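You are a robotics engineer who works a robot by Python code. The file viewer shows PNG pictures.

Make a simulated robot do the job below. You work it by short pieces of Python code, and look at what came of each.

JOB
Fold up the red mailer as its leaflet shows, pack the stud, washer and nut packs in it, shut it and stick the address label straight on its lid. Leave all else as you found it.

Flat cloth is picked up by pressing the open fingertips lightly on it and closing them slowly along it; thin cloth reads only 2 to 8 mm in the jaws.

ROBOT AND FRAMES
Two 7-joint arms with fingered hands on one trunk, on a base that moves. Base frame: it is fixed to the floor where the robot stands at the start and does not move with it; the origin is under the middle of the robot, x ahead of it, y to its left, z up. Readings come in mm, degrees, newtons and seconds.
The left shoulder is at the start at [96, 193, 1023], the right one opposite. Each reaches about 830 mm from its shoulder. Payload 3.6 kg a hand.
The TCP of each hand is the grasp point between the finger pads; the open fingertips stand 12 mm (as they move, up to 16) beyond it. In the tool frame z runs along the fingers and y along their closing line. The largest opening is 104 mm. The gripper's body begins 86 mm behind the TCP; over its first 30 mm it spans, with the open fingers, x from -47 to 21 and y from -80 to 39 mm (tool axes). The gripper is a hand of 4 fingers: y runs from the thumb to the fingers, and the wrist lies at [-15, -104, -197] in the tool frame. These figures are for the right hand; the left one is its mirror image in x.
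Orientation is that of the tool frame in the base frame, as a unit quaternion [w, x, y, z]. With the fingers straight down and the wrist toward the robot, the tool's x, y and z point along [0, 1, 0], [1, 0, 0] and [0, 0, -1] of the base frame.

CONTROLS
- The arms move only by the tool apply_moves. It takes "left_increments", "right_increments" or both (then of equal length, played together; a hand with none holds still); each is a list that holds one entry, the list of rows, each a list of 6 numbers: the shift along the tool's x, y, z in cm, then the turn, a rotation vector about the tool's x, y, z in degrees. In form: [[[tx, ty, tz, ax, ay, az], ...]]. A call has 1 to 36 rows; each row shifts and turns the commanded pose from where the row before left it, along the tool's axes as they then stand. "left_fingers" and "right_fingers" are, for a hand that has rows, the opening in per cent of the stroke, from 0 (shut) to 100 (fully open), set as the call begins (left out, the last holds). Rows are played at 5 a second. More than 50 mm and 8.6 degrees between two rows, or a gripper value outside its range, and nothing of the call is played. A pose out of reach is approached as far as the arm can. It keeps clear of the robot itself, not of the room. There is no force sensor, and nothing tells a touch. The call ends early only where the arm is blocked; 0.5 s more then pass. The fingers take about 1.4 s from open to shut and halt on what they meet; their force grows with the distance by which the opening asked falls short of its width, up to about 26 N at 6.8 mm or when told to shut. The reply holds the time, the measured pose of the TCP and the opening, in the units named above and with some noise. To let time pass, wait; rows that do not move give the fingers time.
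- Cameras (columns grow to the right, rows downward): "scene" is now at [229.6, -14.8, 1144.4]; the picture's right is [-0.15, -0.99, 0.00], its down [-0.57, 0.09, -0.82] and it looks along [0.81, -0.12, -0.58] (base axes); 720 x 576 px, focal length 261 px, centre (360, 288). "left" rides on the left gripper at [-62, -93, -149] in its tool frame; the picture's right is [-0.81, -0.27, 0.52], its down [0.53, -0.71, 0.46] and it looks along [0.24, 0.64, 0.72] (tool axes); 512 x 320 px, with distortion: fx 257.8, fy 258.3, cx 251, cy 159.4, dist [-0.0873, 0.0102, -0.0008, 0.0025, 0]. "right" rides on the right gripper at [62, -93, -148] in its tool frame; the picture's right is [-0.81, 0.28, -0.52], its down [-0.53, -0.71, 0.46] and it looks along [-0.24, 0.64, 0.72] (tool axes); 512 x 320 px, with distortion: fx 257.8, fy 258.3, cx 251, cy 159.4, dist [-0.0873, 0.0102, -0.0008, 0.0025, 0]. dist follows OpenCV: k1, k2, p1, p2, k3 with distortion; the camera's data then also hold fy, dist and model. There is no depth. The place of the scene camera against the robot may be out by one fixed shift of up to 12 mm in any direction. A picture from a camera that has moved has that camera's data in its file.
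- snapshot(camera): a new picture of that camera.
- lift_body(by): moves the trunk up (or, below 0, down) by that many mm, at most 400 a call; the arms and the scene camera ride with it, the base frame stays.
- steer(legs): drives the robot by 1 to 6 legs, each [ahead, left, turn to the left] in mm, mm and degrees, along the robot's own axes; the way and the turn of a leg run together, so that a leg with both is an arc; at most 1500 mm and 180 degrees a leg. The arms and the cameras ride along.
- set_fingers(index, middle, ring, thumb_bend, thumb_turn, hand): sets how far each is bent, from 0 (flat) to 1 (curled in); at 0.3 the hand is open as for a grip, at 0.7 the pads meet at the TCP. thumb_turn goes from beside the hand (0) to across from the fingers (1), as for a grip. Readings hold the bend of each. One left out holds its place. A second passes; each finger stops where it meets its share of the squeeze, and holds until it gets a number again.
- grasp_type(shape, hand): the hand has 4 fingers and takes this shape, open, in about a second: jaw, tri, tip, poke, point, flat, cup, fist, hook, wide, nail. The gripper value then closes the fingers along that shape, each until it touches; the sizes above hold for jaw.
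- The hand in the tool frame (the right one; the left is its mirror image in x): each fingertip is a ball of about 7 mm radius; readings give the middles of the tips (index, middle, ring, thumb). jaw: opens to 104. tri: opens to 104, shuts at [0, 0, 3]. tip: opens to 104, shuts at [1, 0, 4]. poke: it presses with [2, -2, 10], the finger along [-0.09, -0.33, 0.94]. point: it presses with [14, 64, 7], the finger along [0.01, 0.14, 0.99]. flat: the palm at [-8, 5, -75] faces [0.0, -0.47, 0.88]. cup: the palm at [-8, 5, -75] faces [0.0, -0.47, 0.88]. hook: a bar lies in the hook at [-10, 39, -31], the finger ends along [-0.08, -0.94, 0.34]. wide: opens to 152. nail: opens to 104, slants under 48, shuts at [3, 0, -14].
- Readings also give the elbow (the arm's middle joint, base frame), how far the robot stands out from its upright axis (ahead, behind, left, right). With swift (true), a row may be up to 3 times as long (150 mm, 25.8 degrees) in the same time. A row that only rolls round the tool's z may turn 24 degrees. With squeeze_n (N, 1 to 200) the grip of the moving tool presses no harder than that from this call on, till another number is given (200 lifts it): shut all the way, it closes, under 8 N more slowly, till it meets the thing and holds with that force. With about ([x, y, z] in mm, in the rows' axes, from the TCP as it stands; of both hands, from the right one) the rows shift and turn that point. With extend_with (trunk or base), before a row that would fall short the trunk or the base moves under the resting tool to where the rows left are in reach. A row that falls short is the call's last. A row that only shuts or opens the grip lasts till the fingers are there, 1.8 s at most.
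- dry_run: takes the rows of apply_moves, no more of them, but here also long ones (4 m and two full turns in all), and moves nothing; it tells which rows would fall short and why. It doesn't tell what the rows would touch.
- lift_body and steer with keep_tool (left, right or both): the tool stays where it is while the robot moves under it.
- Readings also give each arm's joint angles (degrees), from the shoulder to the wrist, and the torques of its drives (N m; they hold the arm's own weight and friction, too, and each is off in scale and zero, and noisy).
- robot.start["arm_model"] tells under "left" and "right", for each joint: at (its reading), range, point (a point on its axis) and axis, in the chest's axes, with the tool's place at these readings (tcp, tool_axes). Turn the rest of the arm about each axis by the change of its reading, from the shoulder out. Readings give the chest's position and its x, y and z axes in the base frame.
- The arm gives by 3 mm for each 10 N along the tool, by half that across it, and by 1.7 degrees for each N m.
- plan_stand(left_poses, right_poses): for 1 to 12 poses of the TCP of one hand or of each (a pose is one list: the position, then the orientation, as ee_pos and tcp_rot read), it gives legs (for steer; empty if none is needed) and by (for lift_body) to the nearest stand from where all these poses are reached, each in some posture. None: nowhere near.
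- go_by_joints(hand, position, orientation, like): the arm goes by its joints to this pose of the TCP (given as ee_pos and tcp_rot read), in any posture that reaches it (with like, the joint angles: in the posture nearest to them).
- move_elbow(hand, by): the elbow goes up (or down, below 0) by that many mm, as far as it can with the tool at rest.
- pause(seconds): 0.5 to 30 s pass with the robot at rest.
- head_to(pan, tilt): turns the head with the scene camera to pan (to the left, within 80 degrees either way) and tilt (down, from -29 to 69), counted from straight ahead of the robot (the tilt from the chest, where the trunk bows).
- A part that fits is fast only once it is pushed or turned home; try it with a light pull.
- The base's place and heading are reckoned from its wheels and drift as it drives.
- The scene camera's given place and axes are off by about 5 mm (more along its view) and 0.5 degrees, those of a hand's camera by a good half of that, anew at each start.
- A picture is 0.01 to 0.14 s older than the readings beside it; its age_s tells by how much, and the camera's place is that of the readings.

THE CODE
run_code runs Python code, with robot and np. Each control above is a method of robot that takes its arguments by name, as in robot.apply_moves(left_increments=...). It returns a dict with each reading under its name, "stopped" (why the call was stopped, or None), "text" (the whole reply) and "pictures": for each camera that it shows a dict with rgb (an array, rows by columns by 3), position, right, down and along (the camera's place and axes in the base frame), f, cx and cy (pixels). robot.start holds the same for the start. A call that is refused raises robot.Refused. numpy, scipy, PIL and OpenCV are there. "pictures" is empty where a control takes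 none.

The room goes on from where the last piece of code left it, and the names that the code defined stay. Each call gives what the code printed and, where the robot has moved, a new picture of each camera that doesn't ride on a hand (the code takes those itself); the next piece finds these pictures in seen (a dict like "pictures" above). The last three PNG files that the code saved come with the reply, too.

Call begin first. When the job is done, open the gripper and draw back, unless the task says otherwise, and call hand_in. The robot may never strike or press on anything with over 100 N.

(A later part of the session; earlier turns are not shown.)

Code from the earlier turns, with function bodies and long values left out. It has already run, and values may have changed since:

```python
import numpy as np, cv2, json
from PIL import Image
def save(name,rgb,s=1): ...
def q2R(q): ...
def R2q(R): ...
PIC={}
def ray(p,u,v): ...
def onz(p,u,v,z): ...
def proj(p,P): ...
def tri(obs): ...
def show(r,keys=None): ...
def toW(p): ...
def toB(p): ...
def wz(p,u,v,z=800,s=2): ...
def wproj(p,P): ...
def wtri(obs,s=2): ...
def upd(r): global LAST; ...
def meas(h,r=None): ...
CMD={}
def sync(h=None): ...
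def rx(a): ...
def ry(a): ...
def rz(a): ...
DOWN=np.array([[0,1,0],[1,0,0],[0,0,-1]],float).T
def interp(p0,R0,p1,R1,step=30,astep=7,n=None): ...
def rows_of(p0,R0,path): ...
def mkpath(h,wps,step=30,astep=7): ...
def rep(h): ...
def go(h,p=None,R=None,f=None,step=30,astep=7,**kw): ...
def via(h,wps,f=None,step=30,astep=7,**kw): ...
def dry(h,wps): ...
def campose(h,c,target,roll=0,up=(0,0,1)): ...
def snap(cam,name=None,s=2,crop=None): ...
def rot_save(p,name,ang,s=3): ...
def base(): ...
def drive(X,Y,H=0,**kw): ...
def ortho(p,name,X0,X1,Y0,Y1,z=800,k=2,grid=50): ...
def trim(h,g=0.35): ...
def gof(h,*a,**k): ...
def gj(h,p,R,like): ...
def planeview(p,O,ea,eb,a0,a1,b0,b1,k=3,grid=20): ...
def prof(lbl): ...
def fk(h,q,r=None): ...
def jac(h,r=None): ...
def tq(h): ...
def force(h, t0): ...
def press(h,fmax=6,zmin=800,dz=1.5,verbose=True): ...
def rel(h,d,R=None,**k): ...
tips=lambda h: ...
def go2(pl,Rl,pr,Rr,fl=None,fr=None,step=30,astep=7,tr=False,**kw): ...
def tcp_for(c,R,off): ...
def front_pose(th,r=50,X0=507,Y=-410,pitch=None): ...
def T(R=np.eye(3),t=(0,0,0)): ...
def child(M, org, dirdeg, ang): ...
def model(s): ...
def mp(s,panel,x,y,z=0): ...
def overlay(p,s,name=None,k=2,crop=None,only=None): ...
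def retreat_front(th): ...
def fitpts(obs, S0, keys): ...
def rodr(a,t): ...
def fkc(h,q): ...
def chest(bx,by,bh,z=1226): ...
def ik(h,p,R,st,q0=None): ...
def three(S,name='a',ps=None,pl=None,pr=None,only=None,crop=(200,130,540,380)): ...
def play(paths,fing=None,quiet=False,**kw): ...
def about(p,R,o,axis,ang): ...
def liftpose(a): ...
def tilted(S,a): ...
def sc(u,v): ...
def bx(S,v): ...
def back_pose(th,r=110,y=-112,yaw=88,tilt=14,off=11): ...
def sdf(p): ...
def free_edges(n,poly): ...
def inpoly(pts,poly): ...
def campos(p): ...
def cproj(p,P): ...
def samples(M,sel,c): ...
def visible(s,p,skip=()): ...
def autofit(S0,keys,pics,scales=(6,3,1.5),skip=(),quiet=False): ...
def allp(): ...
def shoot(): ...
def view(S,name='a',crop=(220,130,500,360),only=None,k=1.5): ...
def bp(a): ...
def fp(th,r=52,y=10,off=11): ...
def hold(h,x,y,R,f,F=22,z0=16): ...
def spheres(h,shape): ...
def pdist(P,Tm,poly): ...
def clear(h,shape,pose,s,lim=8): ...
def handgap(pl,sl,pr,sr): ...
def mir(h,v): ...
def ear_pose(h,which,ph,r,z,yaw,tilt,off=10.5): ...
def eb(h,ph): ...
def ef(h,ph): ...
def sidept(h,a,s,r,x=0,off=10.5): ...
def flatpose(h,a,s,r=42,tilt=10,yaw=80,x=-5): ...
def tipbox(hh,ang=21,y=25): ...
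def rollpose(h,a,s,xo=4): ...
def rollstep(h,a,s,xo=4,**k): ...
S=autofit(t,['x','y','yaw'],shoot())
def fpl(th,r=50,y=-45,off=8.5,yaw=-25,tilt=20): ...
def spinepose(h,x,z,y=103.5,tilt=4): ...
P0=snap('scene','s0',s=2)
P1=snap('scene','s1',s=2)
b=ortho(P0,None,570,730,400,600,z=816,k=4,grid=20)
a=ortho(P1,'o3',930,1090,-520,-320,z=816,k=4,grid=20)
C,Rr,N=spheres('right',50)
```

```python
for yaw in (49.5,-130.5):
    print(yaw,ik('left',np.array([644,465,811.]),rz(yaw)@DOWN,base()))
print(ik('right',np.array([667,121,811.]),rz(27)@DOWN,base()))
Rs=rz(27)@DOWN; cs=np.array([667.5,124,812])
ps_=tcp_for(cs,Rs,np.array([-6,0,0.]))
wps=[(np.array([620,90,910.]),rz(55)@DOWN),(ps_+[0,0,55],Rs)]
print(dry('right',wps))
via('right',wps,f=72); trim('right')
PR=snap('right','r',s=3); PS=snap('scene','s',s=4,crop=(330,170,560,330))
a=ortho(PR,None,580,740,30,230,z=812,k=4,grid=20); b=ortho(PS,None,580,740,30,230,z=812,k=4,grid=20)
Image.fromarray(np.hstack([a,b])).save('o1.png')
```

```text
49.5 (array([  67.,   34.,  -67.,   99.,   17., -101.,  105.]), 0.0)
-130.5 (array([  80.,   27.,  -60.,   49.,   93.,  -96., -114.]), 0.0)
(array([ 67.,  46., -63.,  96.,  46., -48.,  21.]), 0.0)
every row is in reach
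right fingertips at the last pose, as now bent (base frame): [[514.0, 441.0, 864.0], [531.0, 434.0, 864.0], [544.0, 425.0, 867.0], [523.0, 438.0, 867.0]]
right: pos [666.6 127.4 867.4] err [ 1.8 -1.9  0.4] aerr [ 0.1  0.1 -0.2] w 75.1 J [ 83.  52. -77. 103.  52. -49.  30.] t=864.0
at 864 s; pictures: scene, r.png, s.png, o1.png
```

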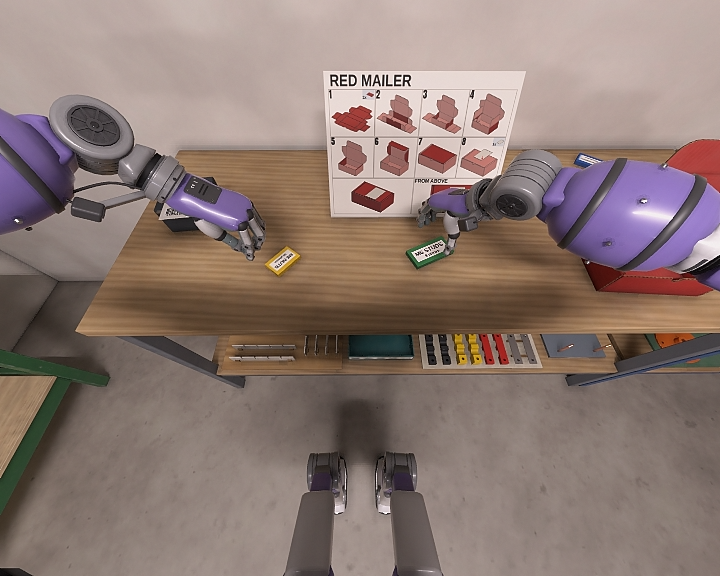

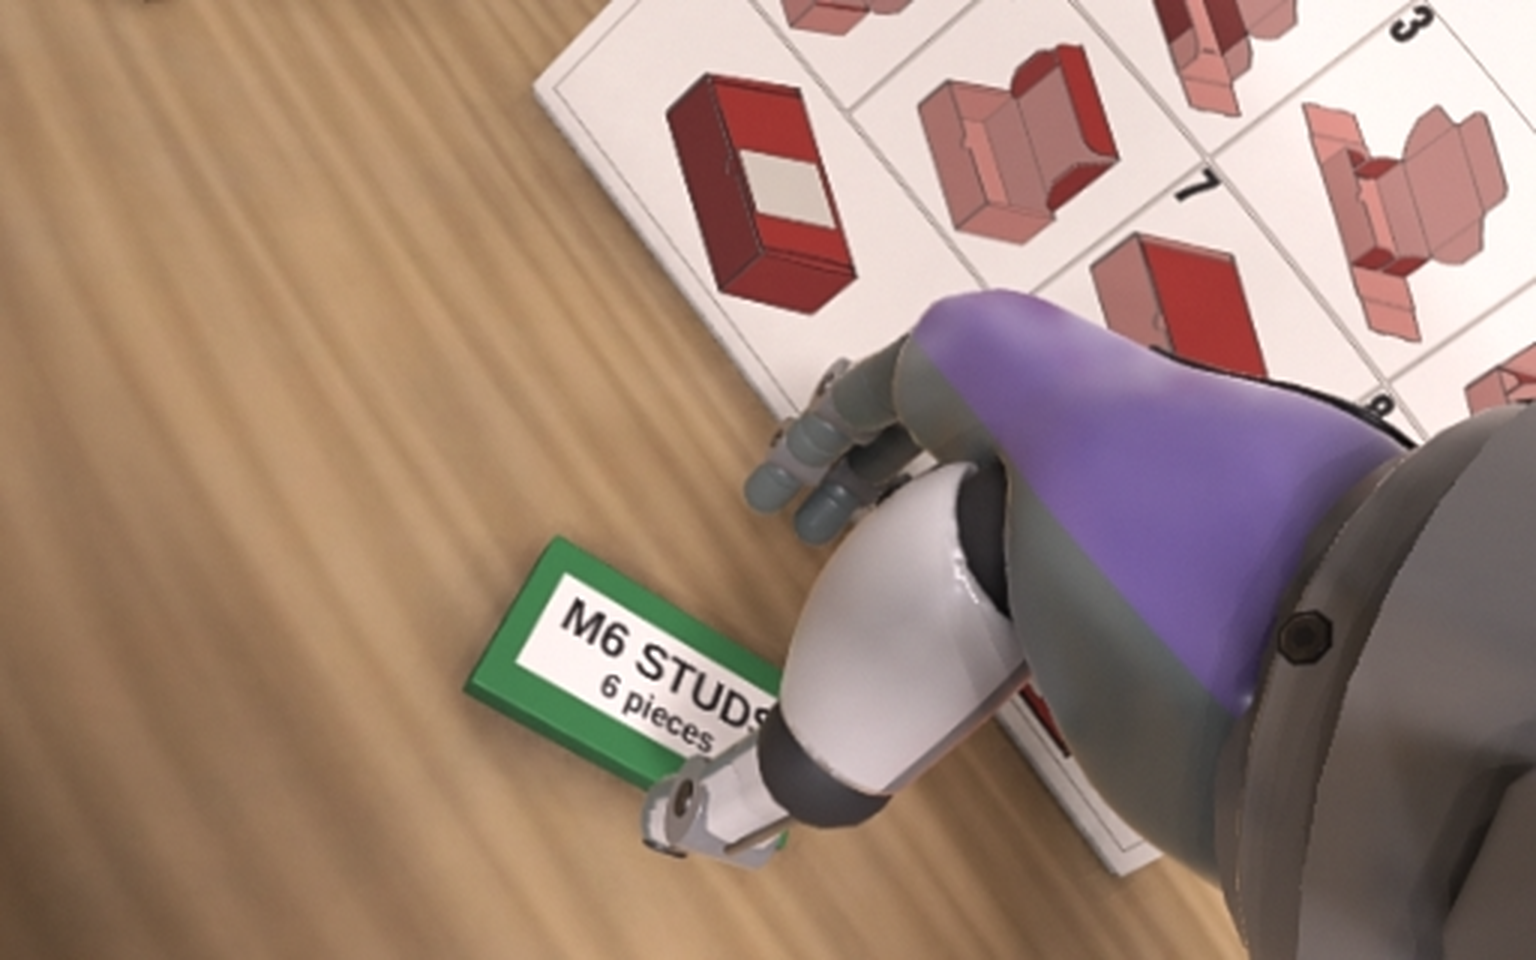

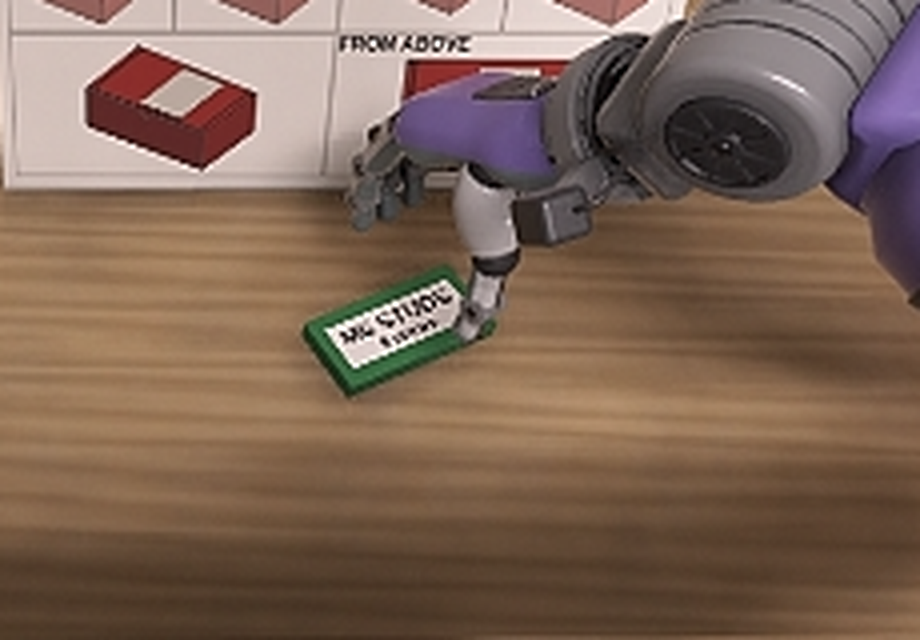

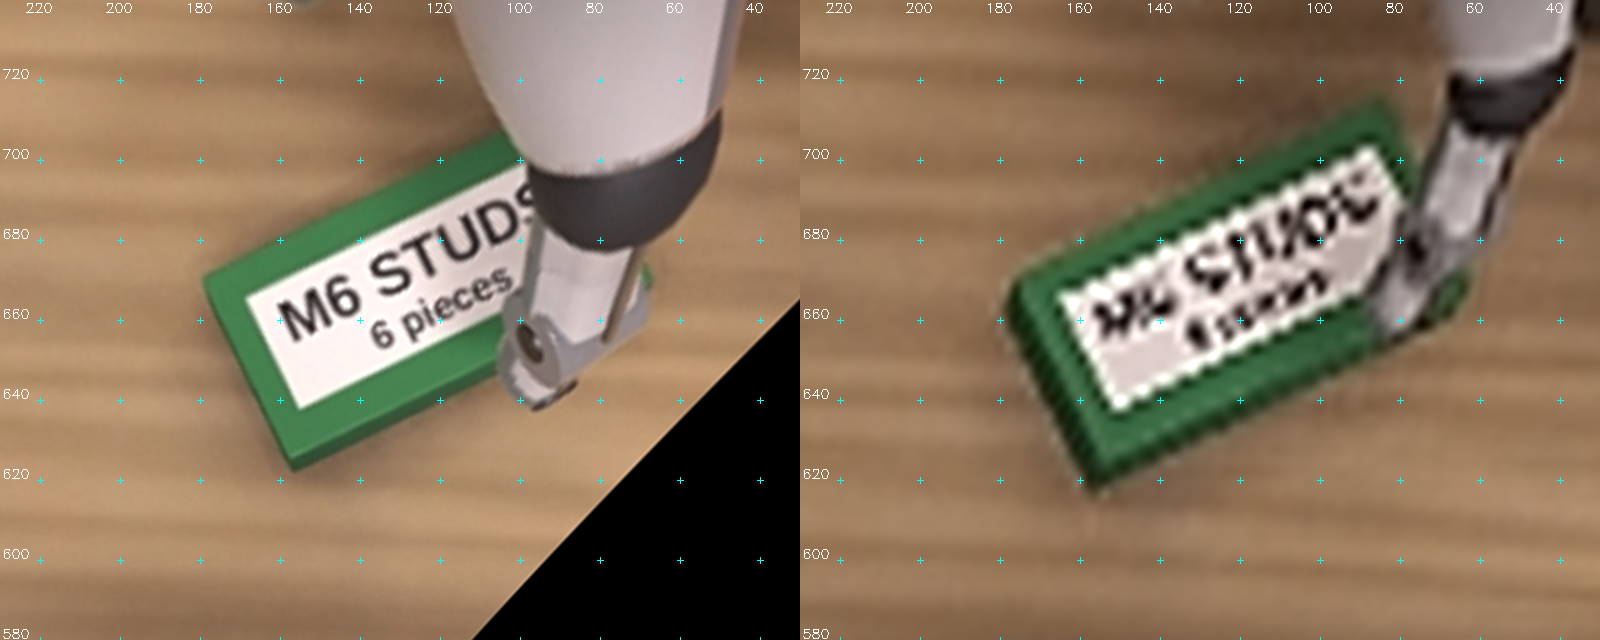

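```python
cs=np.array([670,123,812.]); ps_=tcp_for(cs,Rs,np.array([-6,0,0.]))
gof('right',ps_+[0,0,12],Rs,f=66,quiet=True); gof('right',ps_+[0,0,0.5],Rs)
go('right',CMD['right'][0],f=0,squeeze_n=12,quiet=True); go('right',CMD['right'][0],f=0)
print(LAST['right_fingertips'])
rel('right',[0,0,25],step=8); 
PR=snap('right','r',s=3)
```

```text
right: pos [667.5 128.1 812.2] err [ 0.3 -0.2 -0.3] aerr [-0.1  0.2 -0. ] w 70.4 J [ 78.  49. -78.  96.  47. -43.  30.] t=865.5
right: pos [667.7 128.  811.9] err [ 0.3 -0.2 -0.5] aerr [-0.   0.2 -0. ] w 46.3 J [ 78.  49. -78.  96.  47. -43.  30.] t=867.5
[[6.1, 29.6, 4.5], [-11.3, 29.8, 2.9], [-26.8, 30.3, -0.2], [0.6, -31.7, 2.7]]
right: pos [667.2 127.9 837.3] err [-0.2 -0.4 -0.1] aerr [-0.   0.2 -0. ] w 46.3 J [ 79.  50. -77. 100.  49. -46.  29.] t=868.8
at 869 s; pictures: scene, r.png
```

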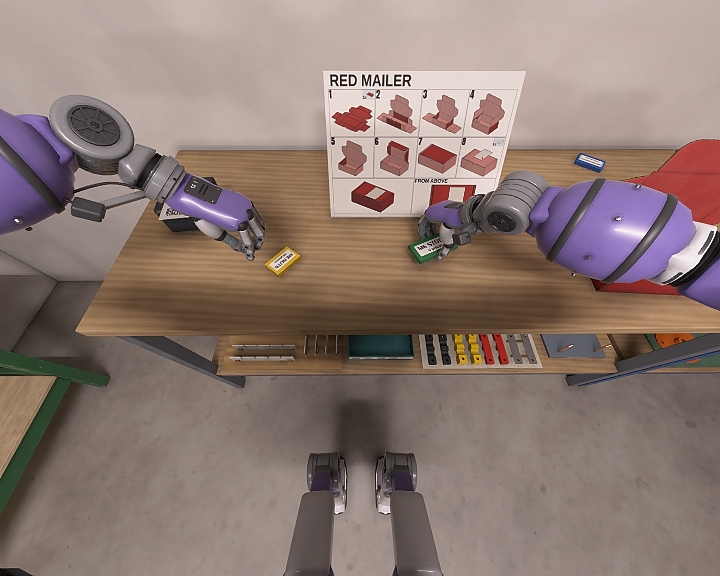

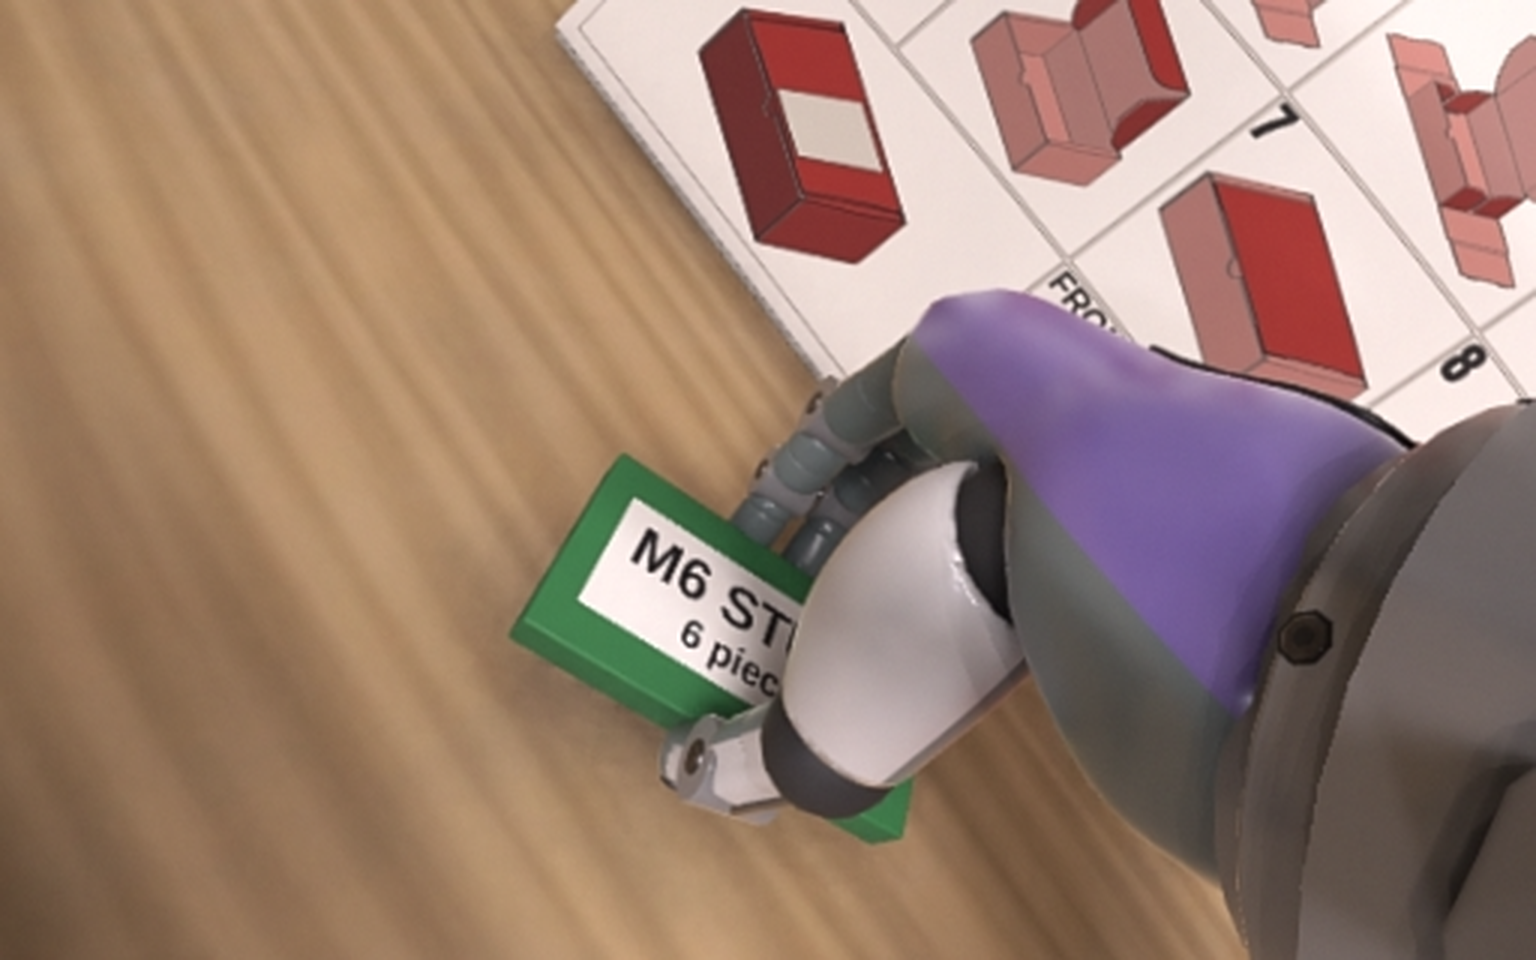

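```python
b=base()
via('right',[(np.array([650,110,900.]),rz(40)@DOWN),(np.array([b[0]+440,b[1]-200,935.]),rz(86)@DOWN)])
drive(140,-330,0)
print(LAST['right_grip_width'])
shoot(); S1=autofit(S,['x','y','yaw'],allp(),scales=(12,6,3,1.5)); view(S1,'v')
```

```text
right: pos [573.1  89.6 936.9] err [-0.5 -1.   1.9] aerr [ 0.2 -0.1  0.3] w 46.4 J [ 88.  64. -74. 103. 109. -63. -57.] t=871.2
base [ 150.7 -326.8    0.8] None [510.0, 260.0, 528.0, 530.0]
46.8
{'x': 624.8, 'y': -352.9, 'yaw': -4.3} inliers 327 / 1005
at 877 s; pictures: scene, v.png
```

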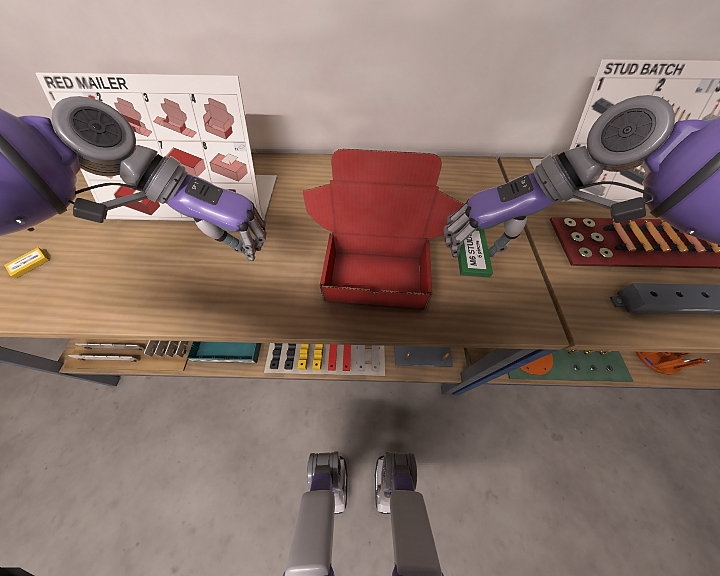

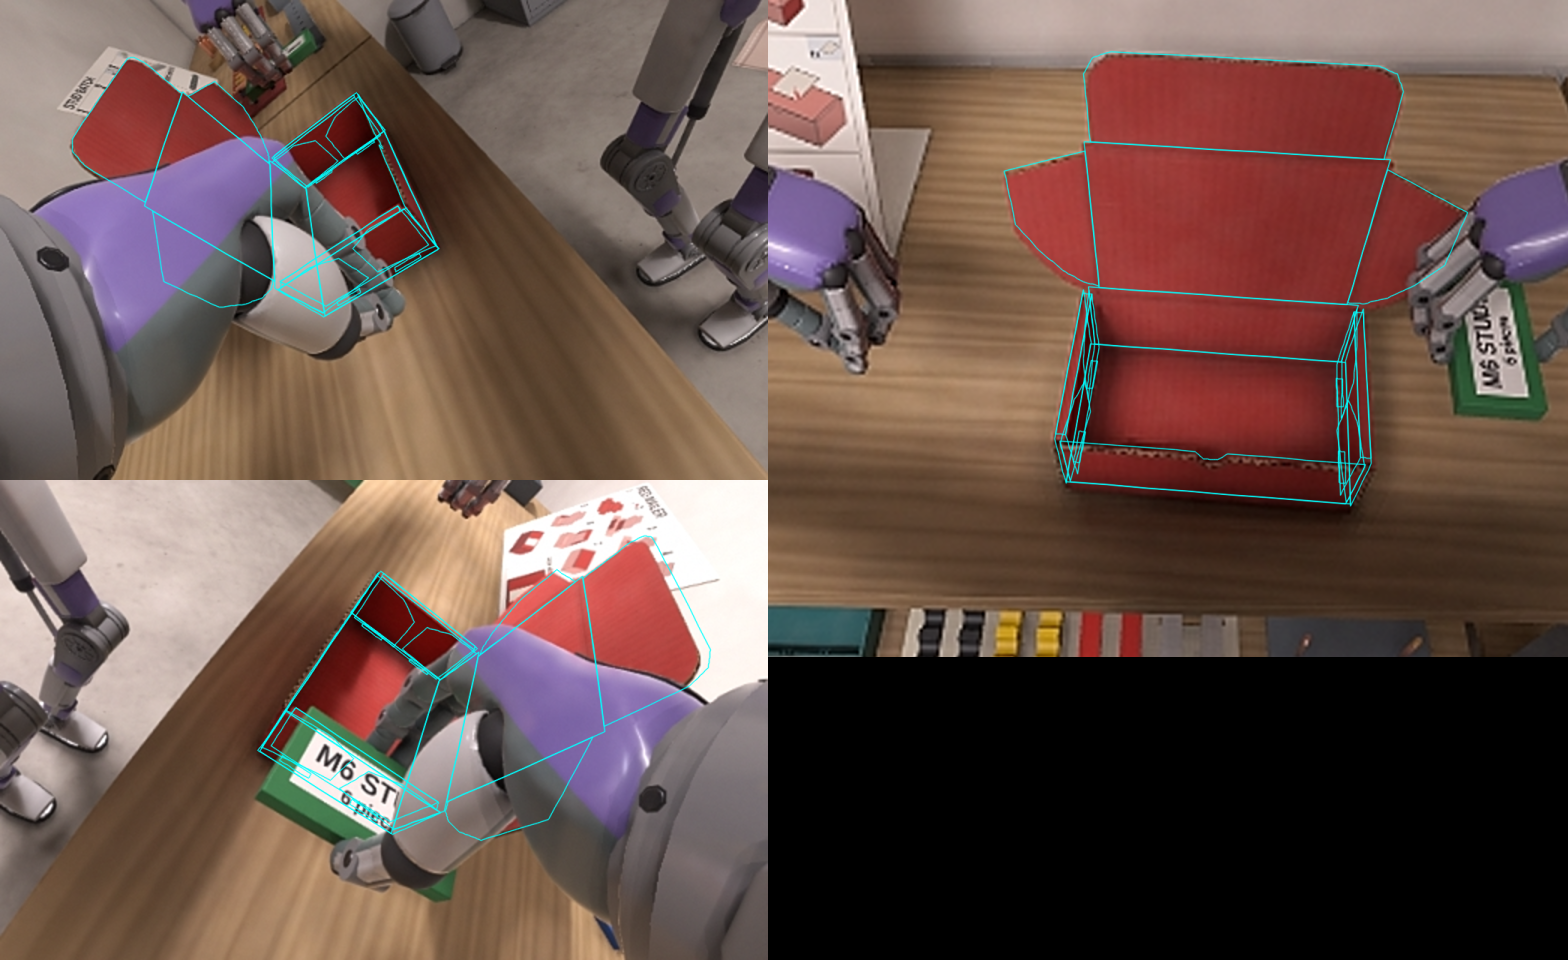

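```python
S.update(x=623.5,y=-352,yaw=-4.2)
Rp=rz(S['yaw']+90)@DOWN
def placepose(h,x,y,z,xo=-6):
    R=rz(S['yaw']+(90 if h=='right' else -90))@DOWN
    return tcp_for(bx(S,[x,y,z]),R,mir(h,[xo,0,0.])),R
for z in (100,60,30,13): print(z,clear('right',46,placepose('right',6,-31,z),S,10))
via('right',[(placepose('right',-8,-31,125)),placepose('right',6,-31,95)]); trim('right')
shoot(); view(S,'v0')
go('right',*placepose('right',6,-31,40),step=12); trim('right')
shoot(); view(S,'v')
```

```text
100 {}
60 {}
30 {}
13 {'floor': 'm3:1', 'table': 'm3:4'}
right: pos [ 621.8 -382.8  897.8] err [0.5 0.1 0.3] aerr [0.  0.1 0.1] w 44.7 J [ 88.  43. -78.  98.  93. -56. -38.] t=878.9
right: pos [ 621.8 -382.3  841.8] err [ 0.6  0.6 -0.7] aerr [ 0.1 -0.   0.1] w 45.1 J [ 84.  41. -81.  93.  92. -51. -43.] t=880.4
at 880 s; pictures: scene, v0.png, v.png
```

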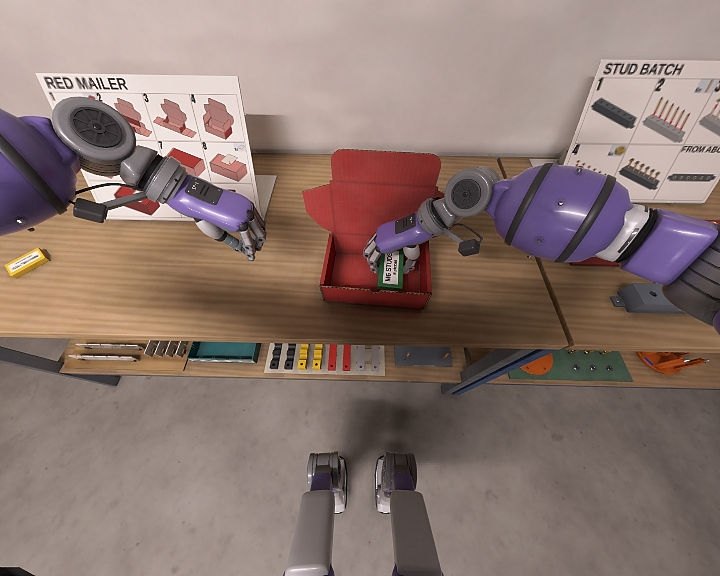

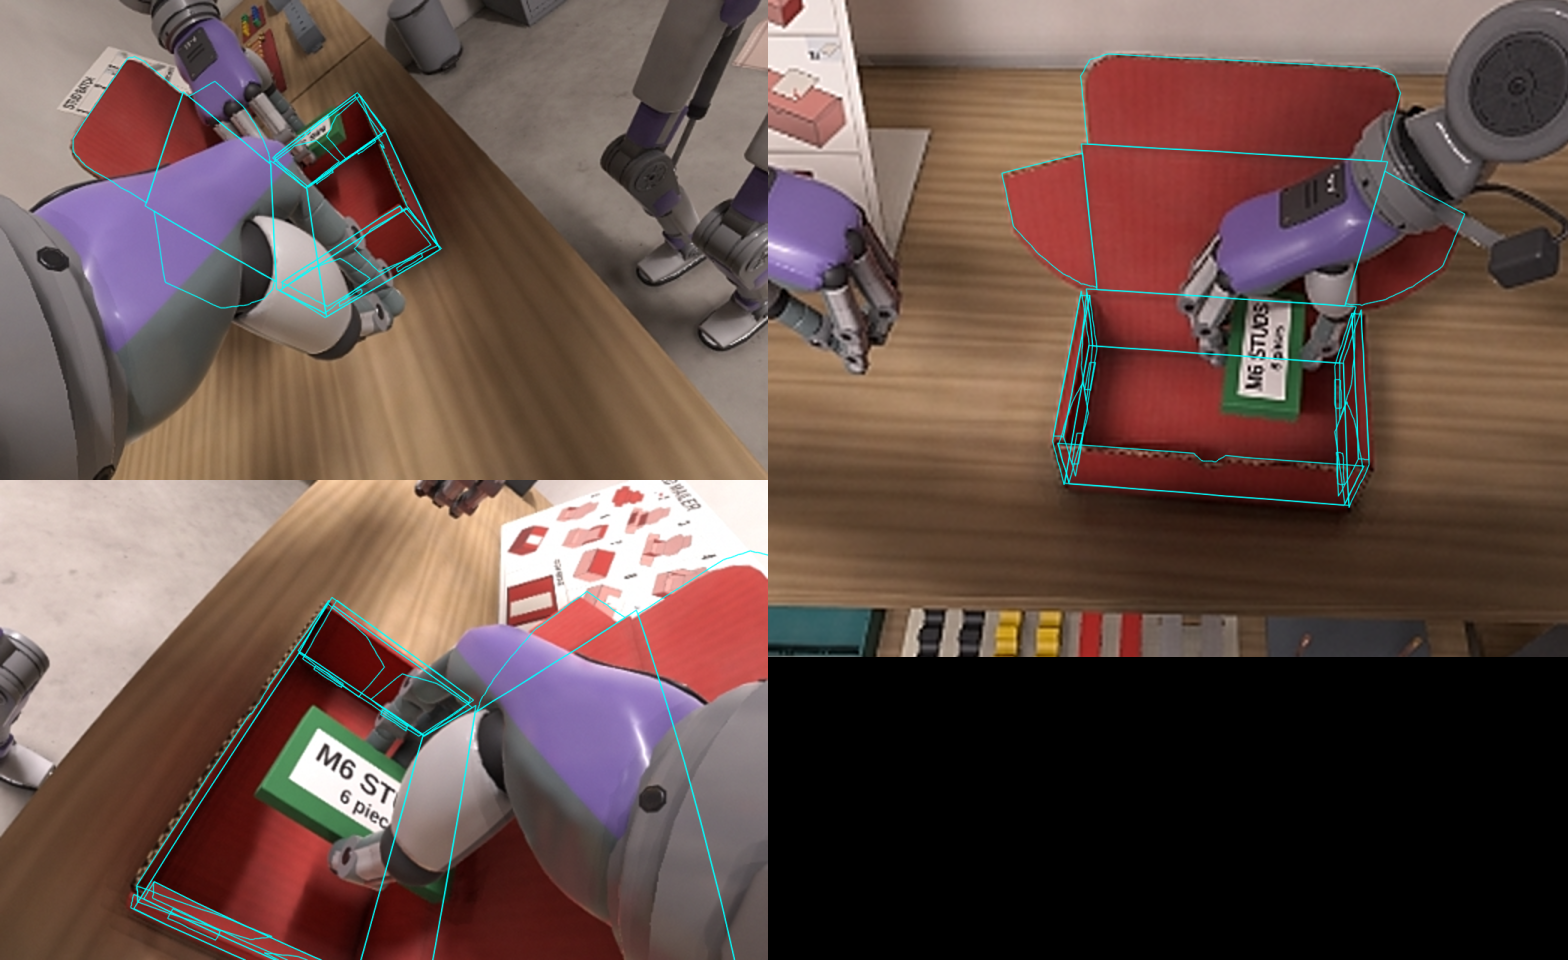

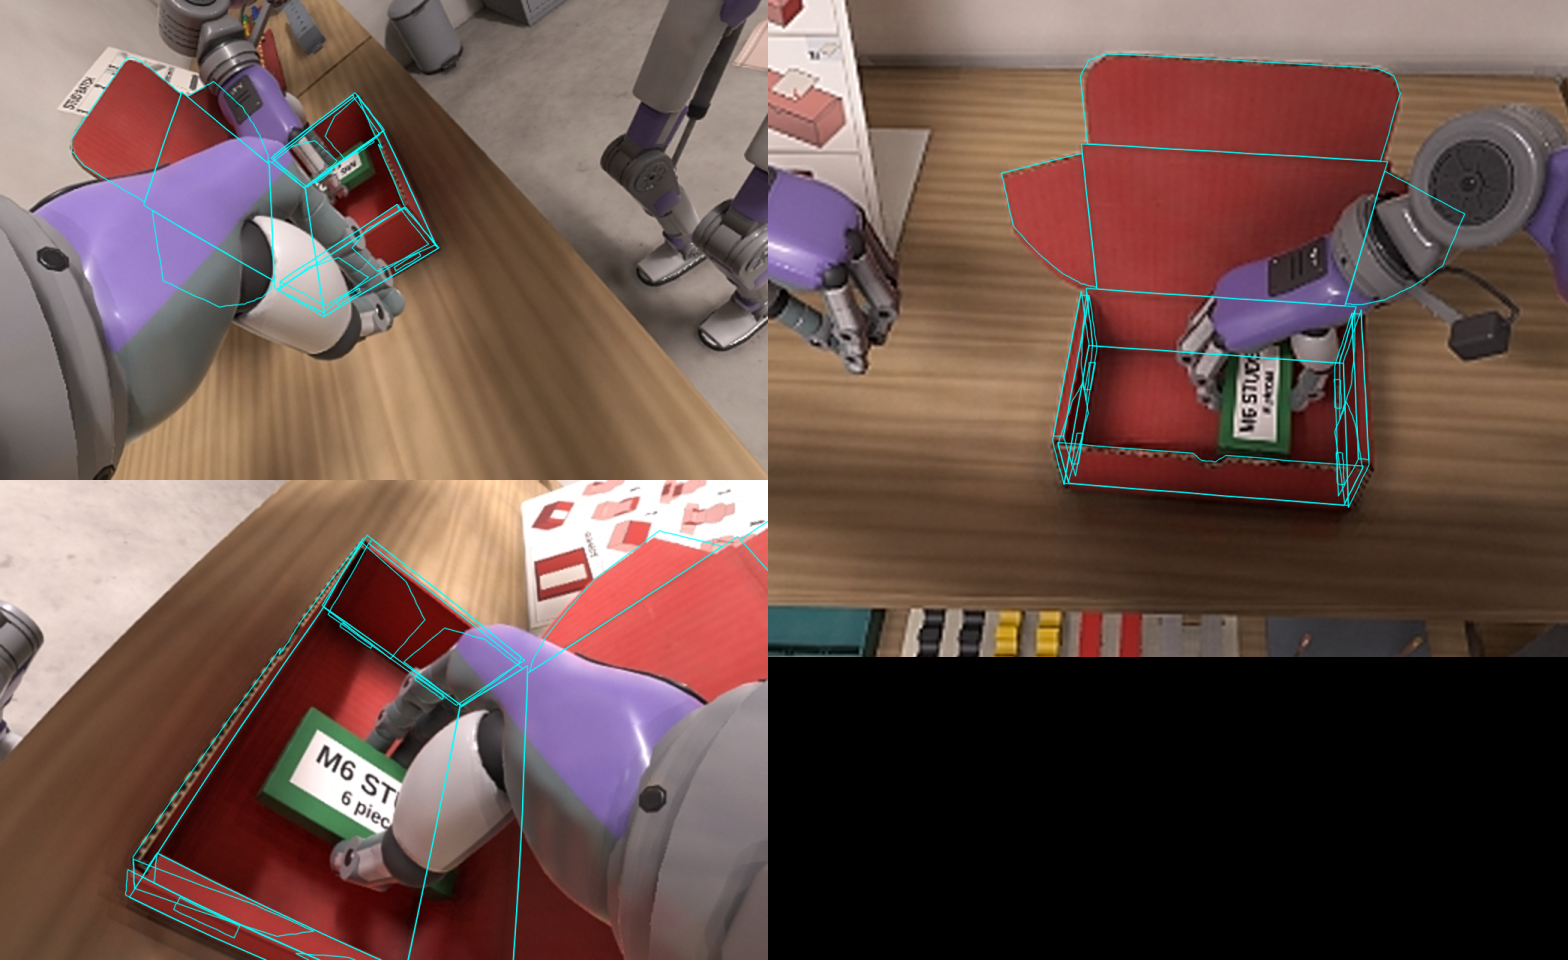

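```python
go('right',*placepose('right',6,-33,17),step=8,quiet=True)
press('right',3.5,815.5,1.0)
for f in (57,57): go('right',CMD['right'][0],f=f,quiet=True)
print(LAST['right_grip_width'])
rel('right',[0,0,25],step=8,quiet=True); rel('right',[-5,0,75],quiet=True)
rel('right',[-40,-140,20])
shoot(); S1=autofit(S,['x','y','yaw'],allp()); view(None,'v')
```

```text
right press [(818.5, 818.0, 0.1), (817.5, 818.3, 0.5), (816.5, 816.9, -1.7), (815.5, 816.9, -3.0)] [[6.1, 29.6, 4.5], [-11.3, 29.9, 2.7], [-27.6, 29.2, 0.0], [1.3, -31.8, 3.2]]
59.6
right: pos [ 576.4 -523.8  935.5] err [0.3 1.1 0. ] aerr [ 0.1 -0.1 -0. ] w 59.6 J [ 86.  68. -73. 109. 107. -61. -53.] t=888.5
{'x': 621.5, 'y': -353.1, 'yaw': -4.8} inliers 316 / 997
at 889 s; pictures: scene, v.png
```

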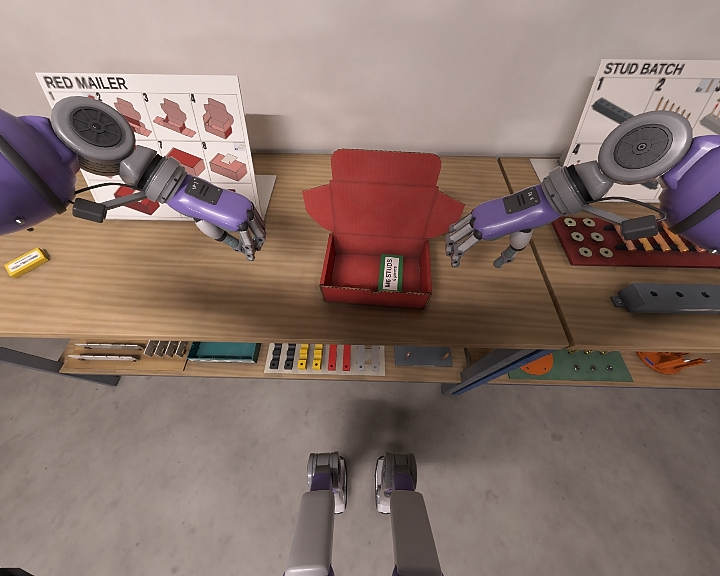

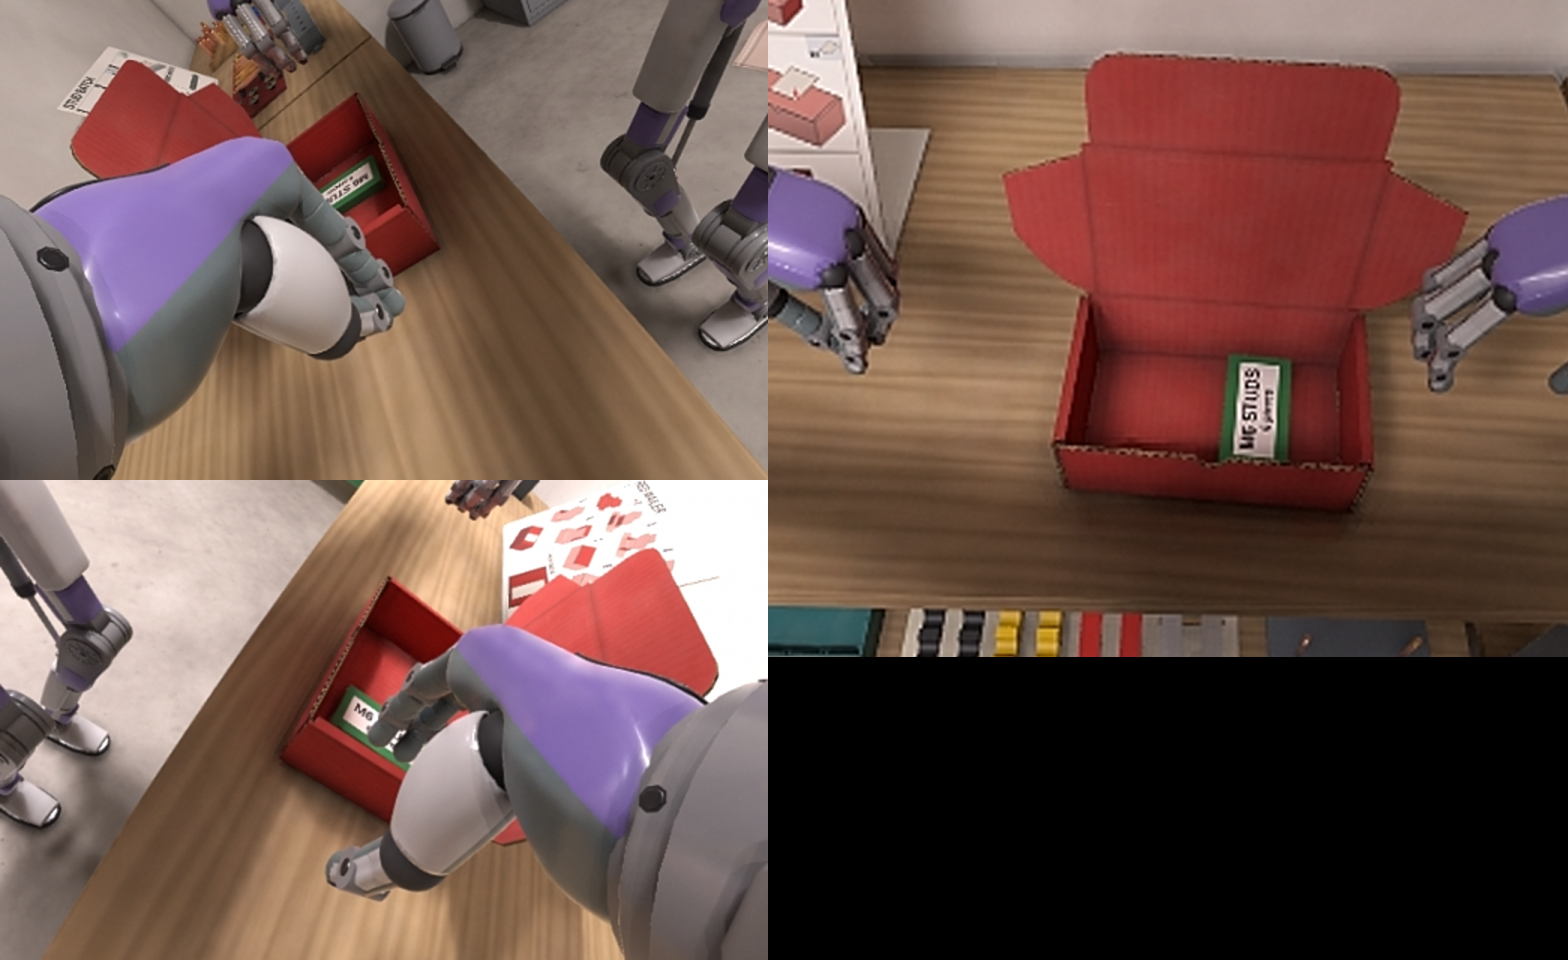

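```python
S.update(x=622,y=-353,yaw=-4.6)
ps=PIC['ps']
print('nb leaflet bottom-left',wz(ps,558*2,197*2,803),' base corner',wz(ps,530*2,158*2,803))
print('top-left', wtri([(P0,1167,107),(ps,601*2,59*2)]), 'red leaflet TR', wtri([(P0,453,144),(P1,1050,144)]))
print(LAST['chest position'],LAST['chest axes'],LAST['trunk travel left (down, up)'])
tg=np.array([1010,-428,812.])
for b in [(300,-490,15),(280,-500,20),(260,-500,25),(320,-480,0),(300,-450,10)]:
    print(b,ik('right',tg,rz(52)@DOWN,b),ik('right',tg+[0,0,60],rz(52)@DOWN,b))
```

```text
nb leaflet bottom-left [ 895.  -871.6  803. ]  base corner [1071.2 -848.3  803. ]
top-left (array([ 834.9, -705.1, 1128.6]), array([0., 0.])) red leaflet TR (array([ 947. ,  -63.2, 1060.8]), array([1.6, 1.6]))
[327.2, -193.5, 1225.2] [[0.7938, 0.4588, -0.3992], [-0.5005, 0.8658, -0.0002], [0.3456, 0.1999, 0.9168]] [-448.0, 88.0]
(300, -490, 15) (array([ 90.,   5., -58.,  11.,  84., -44., -48.]), 2.9) (array([ 90.,  16., -59.,  36.,  73., -51., -28.]), 0.0)
(280, -500, 20) (array([ 91.,  10., -60.,  11.,  88., -43., -48.]), 7.3) (array([ 91.,  18., -58.,  31.,  77., -51., -31.]), 0.0)
(260, -500, 25) (array([ 90.,  16., -61.,  11.,  93., -43., -49.]), 10.2) (array([ 92.,  23., -57.,  27.,  80., -50., -35.]), 0.0)
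(320, -480, 0) (array([ 92.,  -9., -75.,  11.,  95., -40., -47.]), 27.3) (array([ 97., -10., -65.,  11.,  85., -48., -43.]), 12.2)
(300, -450, 10) (array([ 90.,   3., -55.,  11.,  83., -45., -52.]), 9.4) (array([ 92.,  11., -59.,  28.,  78., -52., -37.]), 0.0)
at 889 s; pictures: none, as the robot has not moved
```

```python
b=base(); B0=np.array([b[0],b[1],0])
go2(B0+[320,400,990],rz(-60)@DOWN,B0+[370,-300,990],rz(55)@DOWN,None,85)
upd(robot.lift_body(by=-60)); sync()
print(toW(np.array(LAST['chest position'])),LAST['chest axes'],LAST['stands out'],meas('left')[0],meas('right')[0])
PL=snap('left','l',s=2); PR=snap('right','r',s=2); PS=snap('scene','s',s=2)
```

```text
left: pos [470.6  72.7 987.2] err [-0.2 -0.3 -2.8] aerr [-0.1 -0.1 -0.1] w 0.0 J [ 97. 106. -83. 113. 125. -61. -66.] t=891.1
right: pos [ 518.6 -626.9  989.7] err [-2.1  0.1 -0.3] aerr [-0.1 -0.1  0.1] w 89.3 J [ 85.  98. -69. 126. 109. -49. -35.] t=891.1
[ 208.9 -328.5 1158.7] [[0.7527, 0.435, -0.4942], [-0.5004, 0.8658, 0.0], [0.4279, 0.2473, 0.8693]] [434.0, 264.0, 593.0, 569.0] [470.3  73.5 931.2] [ 521.5 -627.2  930.5]
at 892 s; pictures: scene, l.png, r.png, s.png
```

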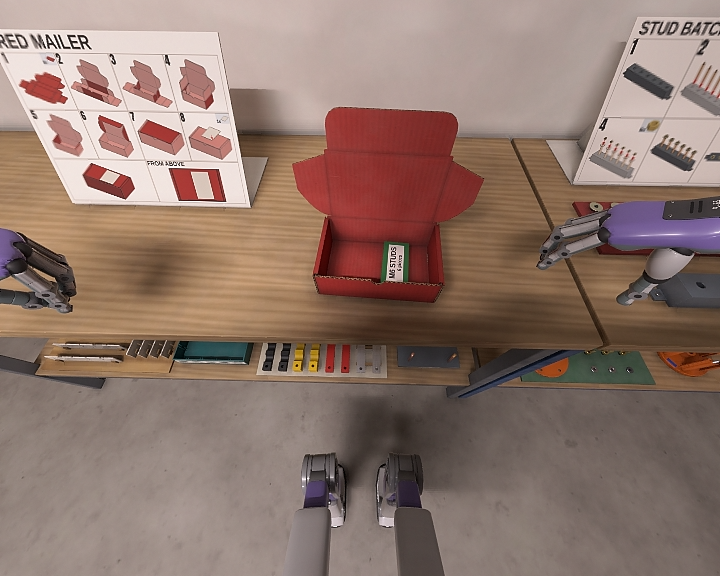

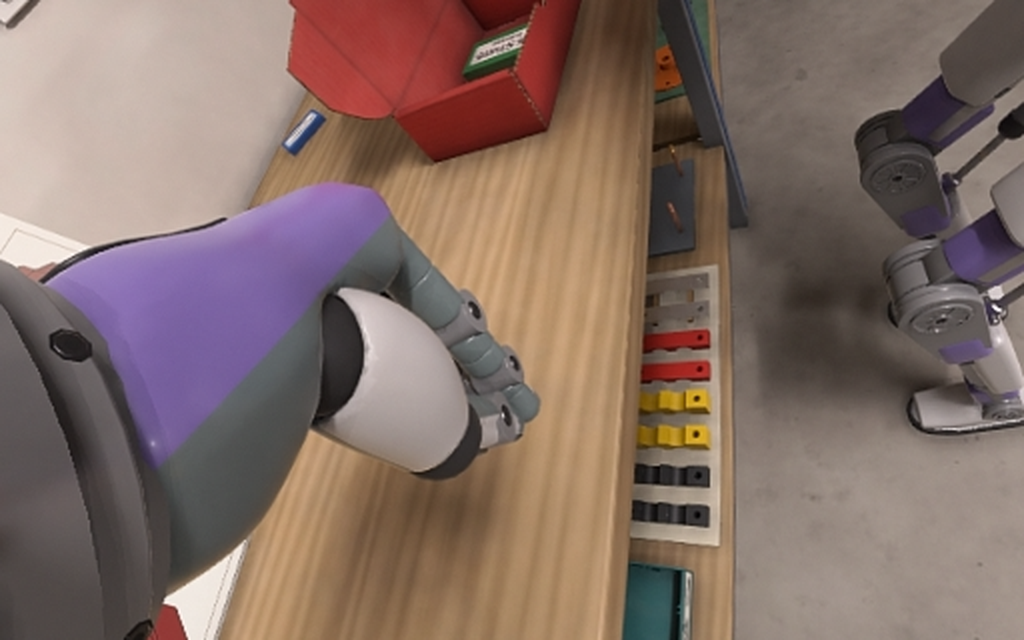

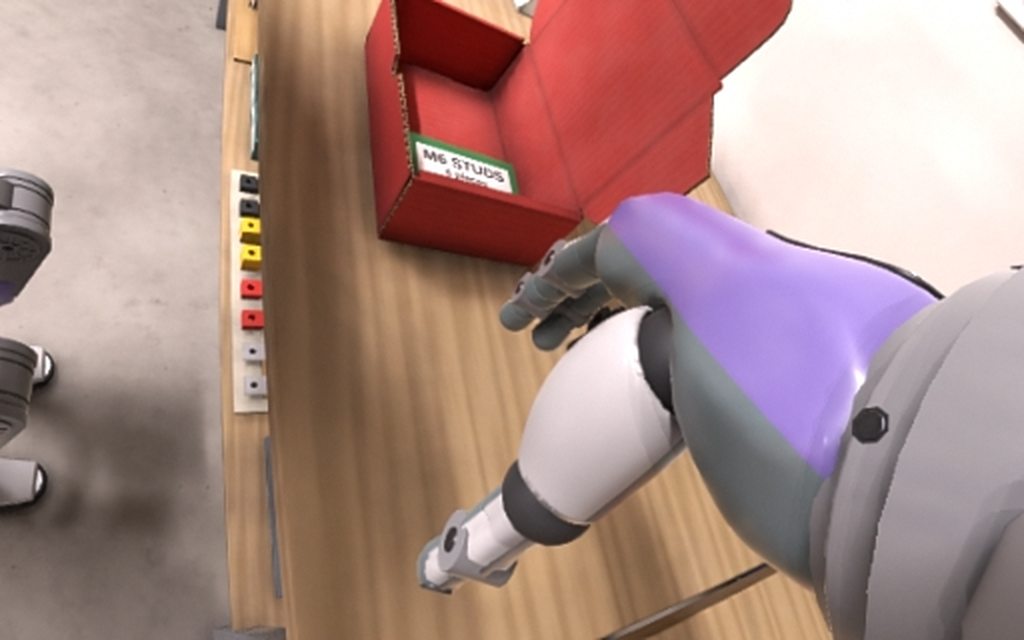

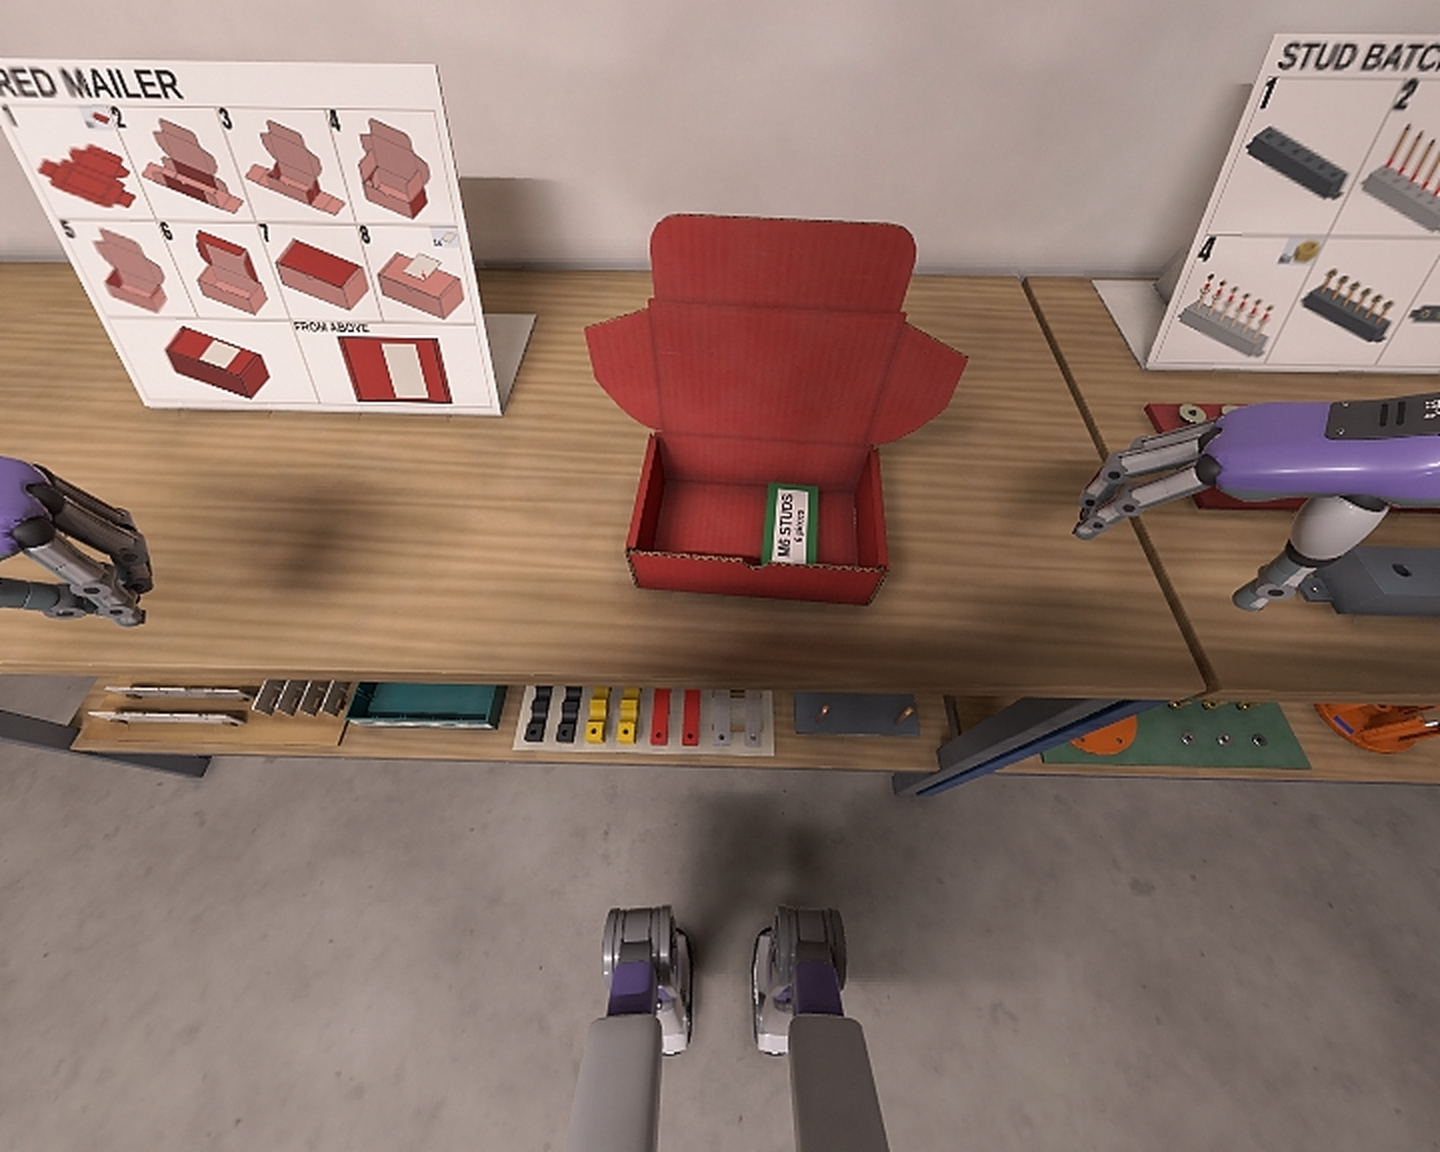

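```python
print('left knee front',wtri([(PS,638,906),(PL,886,268)]), 'right knee',wtri([(PS,808,906),(PL,857,135)]))
print('toe',wz(PL,908,410,30), 'bench leg foot',wz(PS,895,795,0),wz(PS,918,795,0))
print('washer from left cam',wz(PL,304,130,812))
cz=LAST['chest position'][2]
def chest(bx,by,bh,z=None):
    z=z or LAST['chest position'][2]
    off=np.interp(z,[1034,1159,1226,1312],[82,58,40,15]); pit=np.interp(z,[1034,1159,1226,1312],[36.8,29.6,23.5,16])
    return np.array([bx,by,0])+rz(bh)@[off,0,0]+[0,0,z], rz(bh)@ry(pit)
for b in [(290,-490,15),(270,-490,20),(250,-480,20),(290,-450,10),(280,-470,15)]:
    print(b,ik('right',tg,rz(52)@DOWN,b),ik('right',tg+[0,0,60],rz(52)@DOWN,b))
```

```text
left knee front (array([ 296.4, -229.6,  502.7]), array([2.3, 2.3])) right knee (array([ 297.7, -431.5,  502.2]), array([0.8, 0.8]))
toe [ 245.7 -225.7   30. ] bench leg foot [ 486.8 -709.4    0. ] [ 487.5 -760.     0. ]
washer from left cam [1001.2 -417.5  812. ]
(290, -490, 15) (array([ 94.,  19., -57.,  44.,  70., -54., -23.]), 0.0) (array([ 98.,  21., -55.,  51.,  68., -61., -18.]), 0.0)
(270, -490, 20) (array([ 95.,  24., -56.,  41.,  73., -53., -26.]), 0.0) (array([ 98.,  27., -54.,  49.,  71., -60., -20.]), 0.0)
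(250, -480, 20) (array([100.,  18., -57.,  24.,  80., -52., -38.]), 0.0) (array([102.,  23., -55.,  37.,  75., -59., -29.]), 0.0)
(290, -450, 10) (array([ 96.,  15., -57.,  38.,  74., -54., -31.]), 0.0) (array([100.,  18., -56.,  46.,  71., -61., -24.]), 0.0)
(280, -470, 15) (array([ 95.,  19., -57.,  40.,  73., -53., -28.]), 0.0) (array([ 99.,  22., -55.,  48.,  71., -60., -22.]), 0.0)
at 892 s; pictures: none, as the robot has not moved
```

```python
drive(255,-485,20)
PS=snap('scene','s',s=2)
a=ortho(PS,'o1',930,1090,-520,-320,z=812,k=4,grid=20)
print(meas('right')[0],toW(np.array(LAST['right_elbow'])))
```

```text
base [ 279.  -465.4   20.9] None [434.0, 264.0, 593.0, 570.0]
[ 729.5 -620.4  929.9] [ 516.7 -915.5 1205.9]
at 895 s; pictures: scene, s.png, o1.png
```

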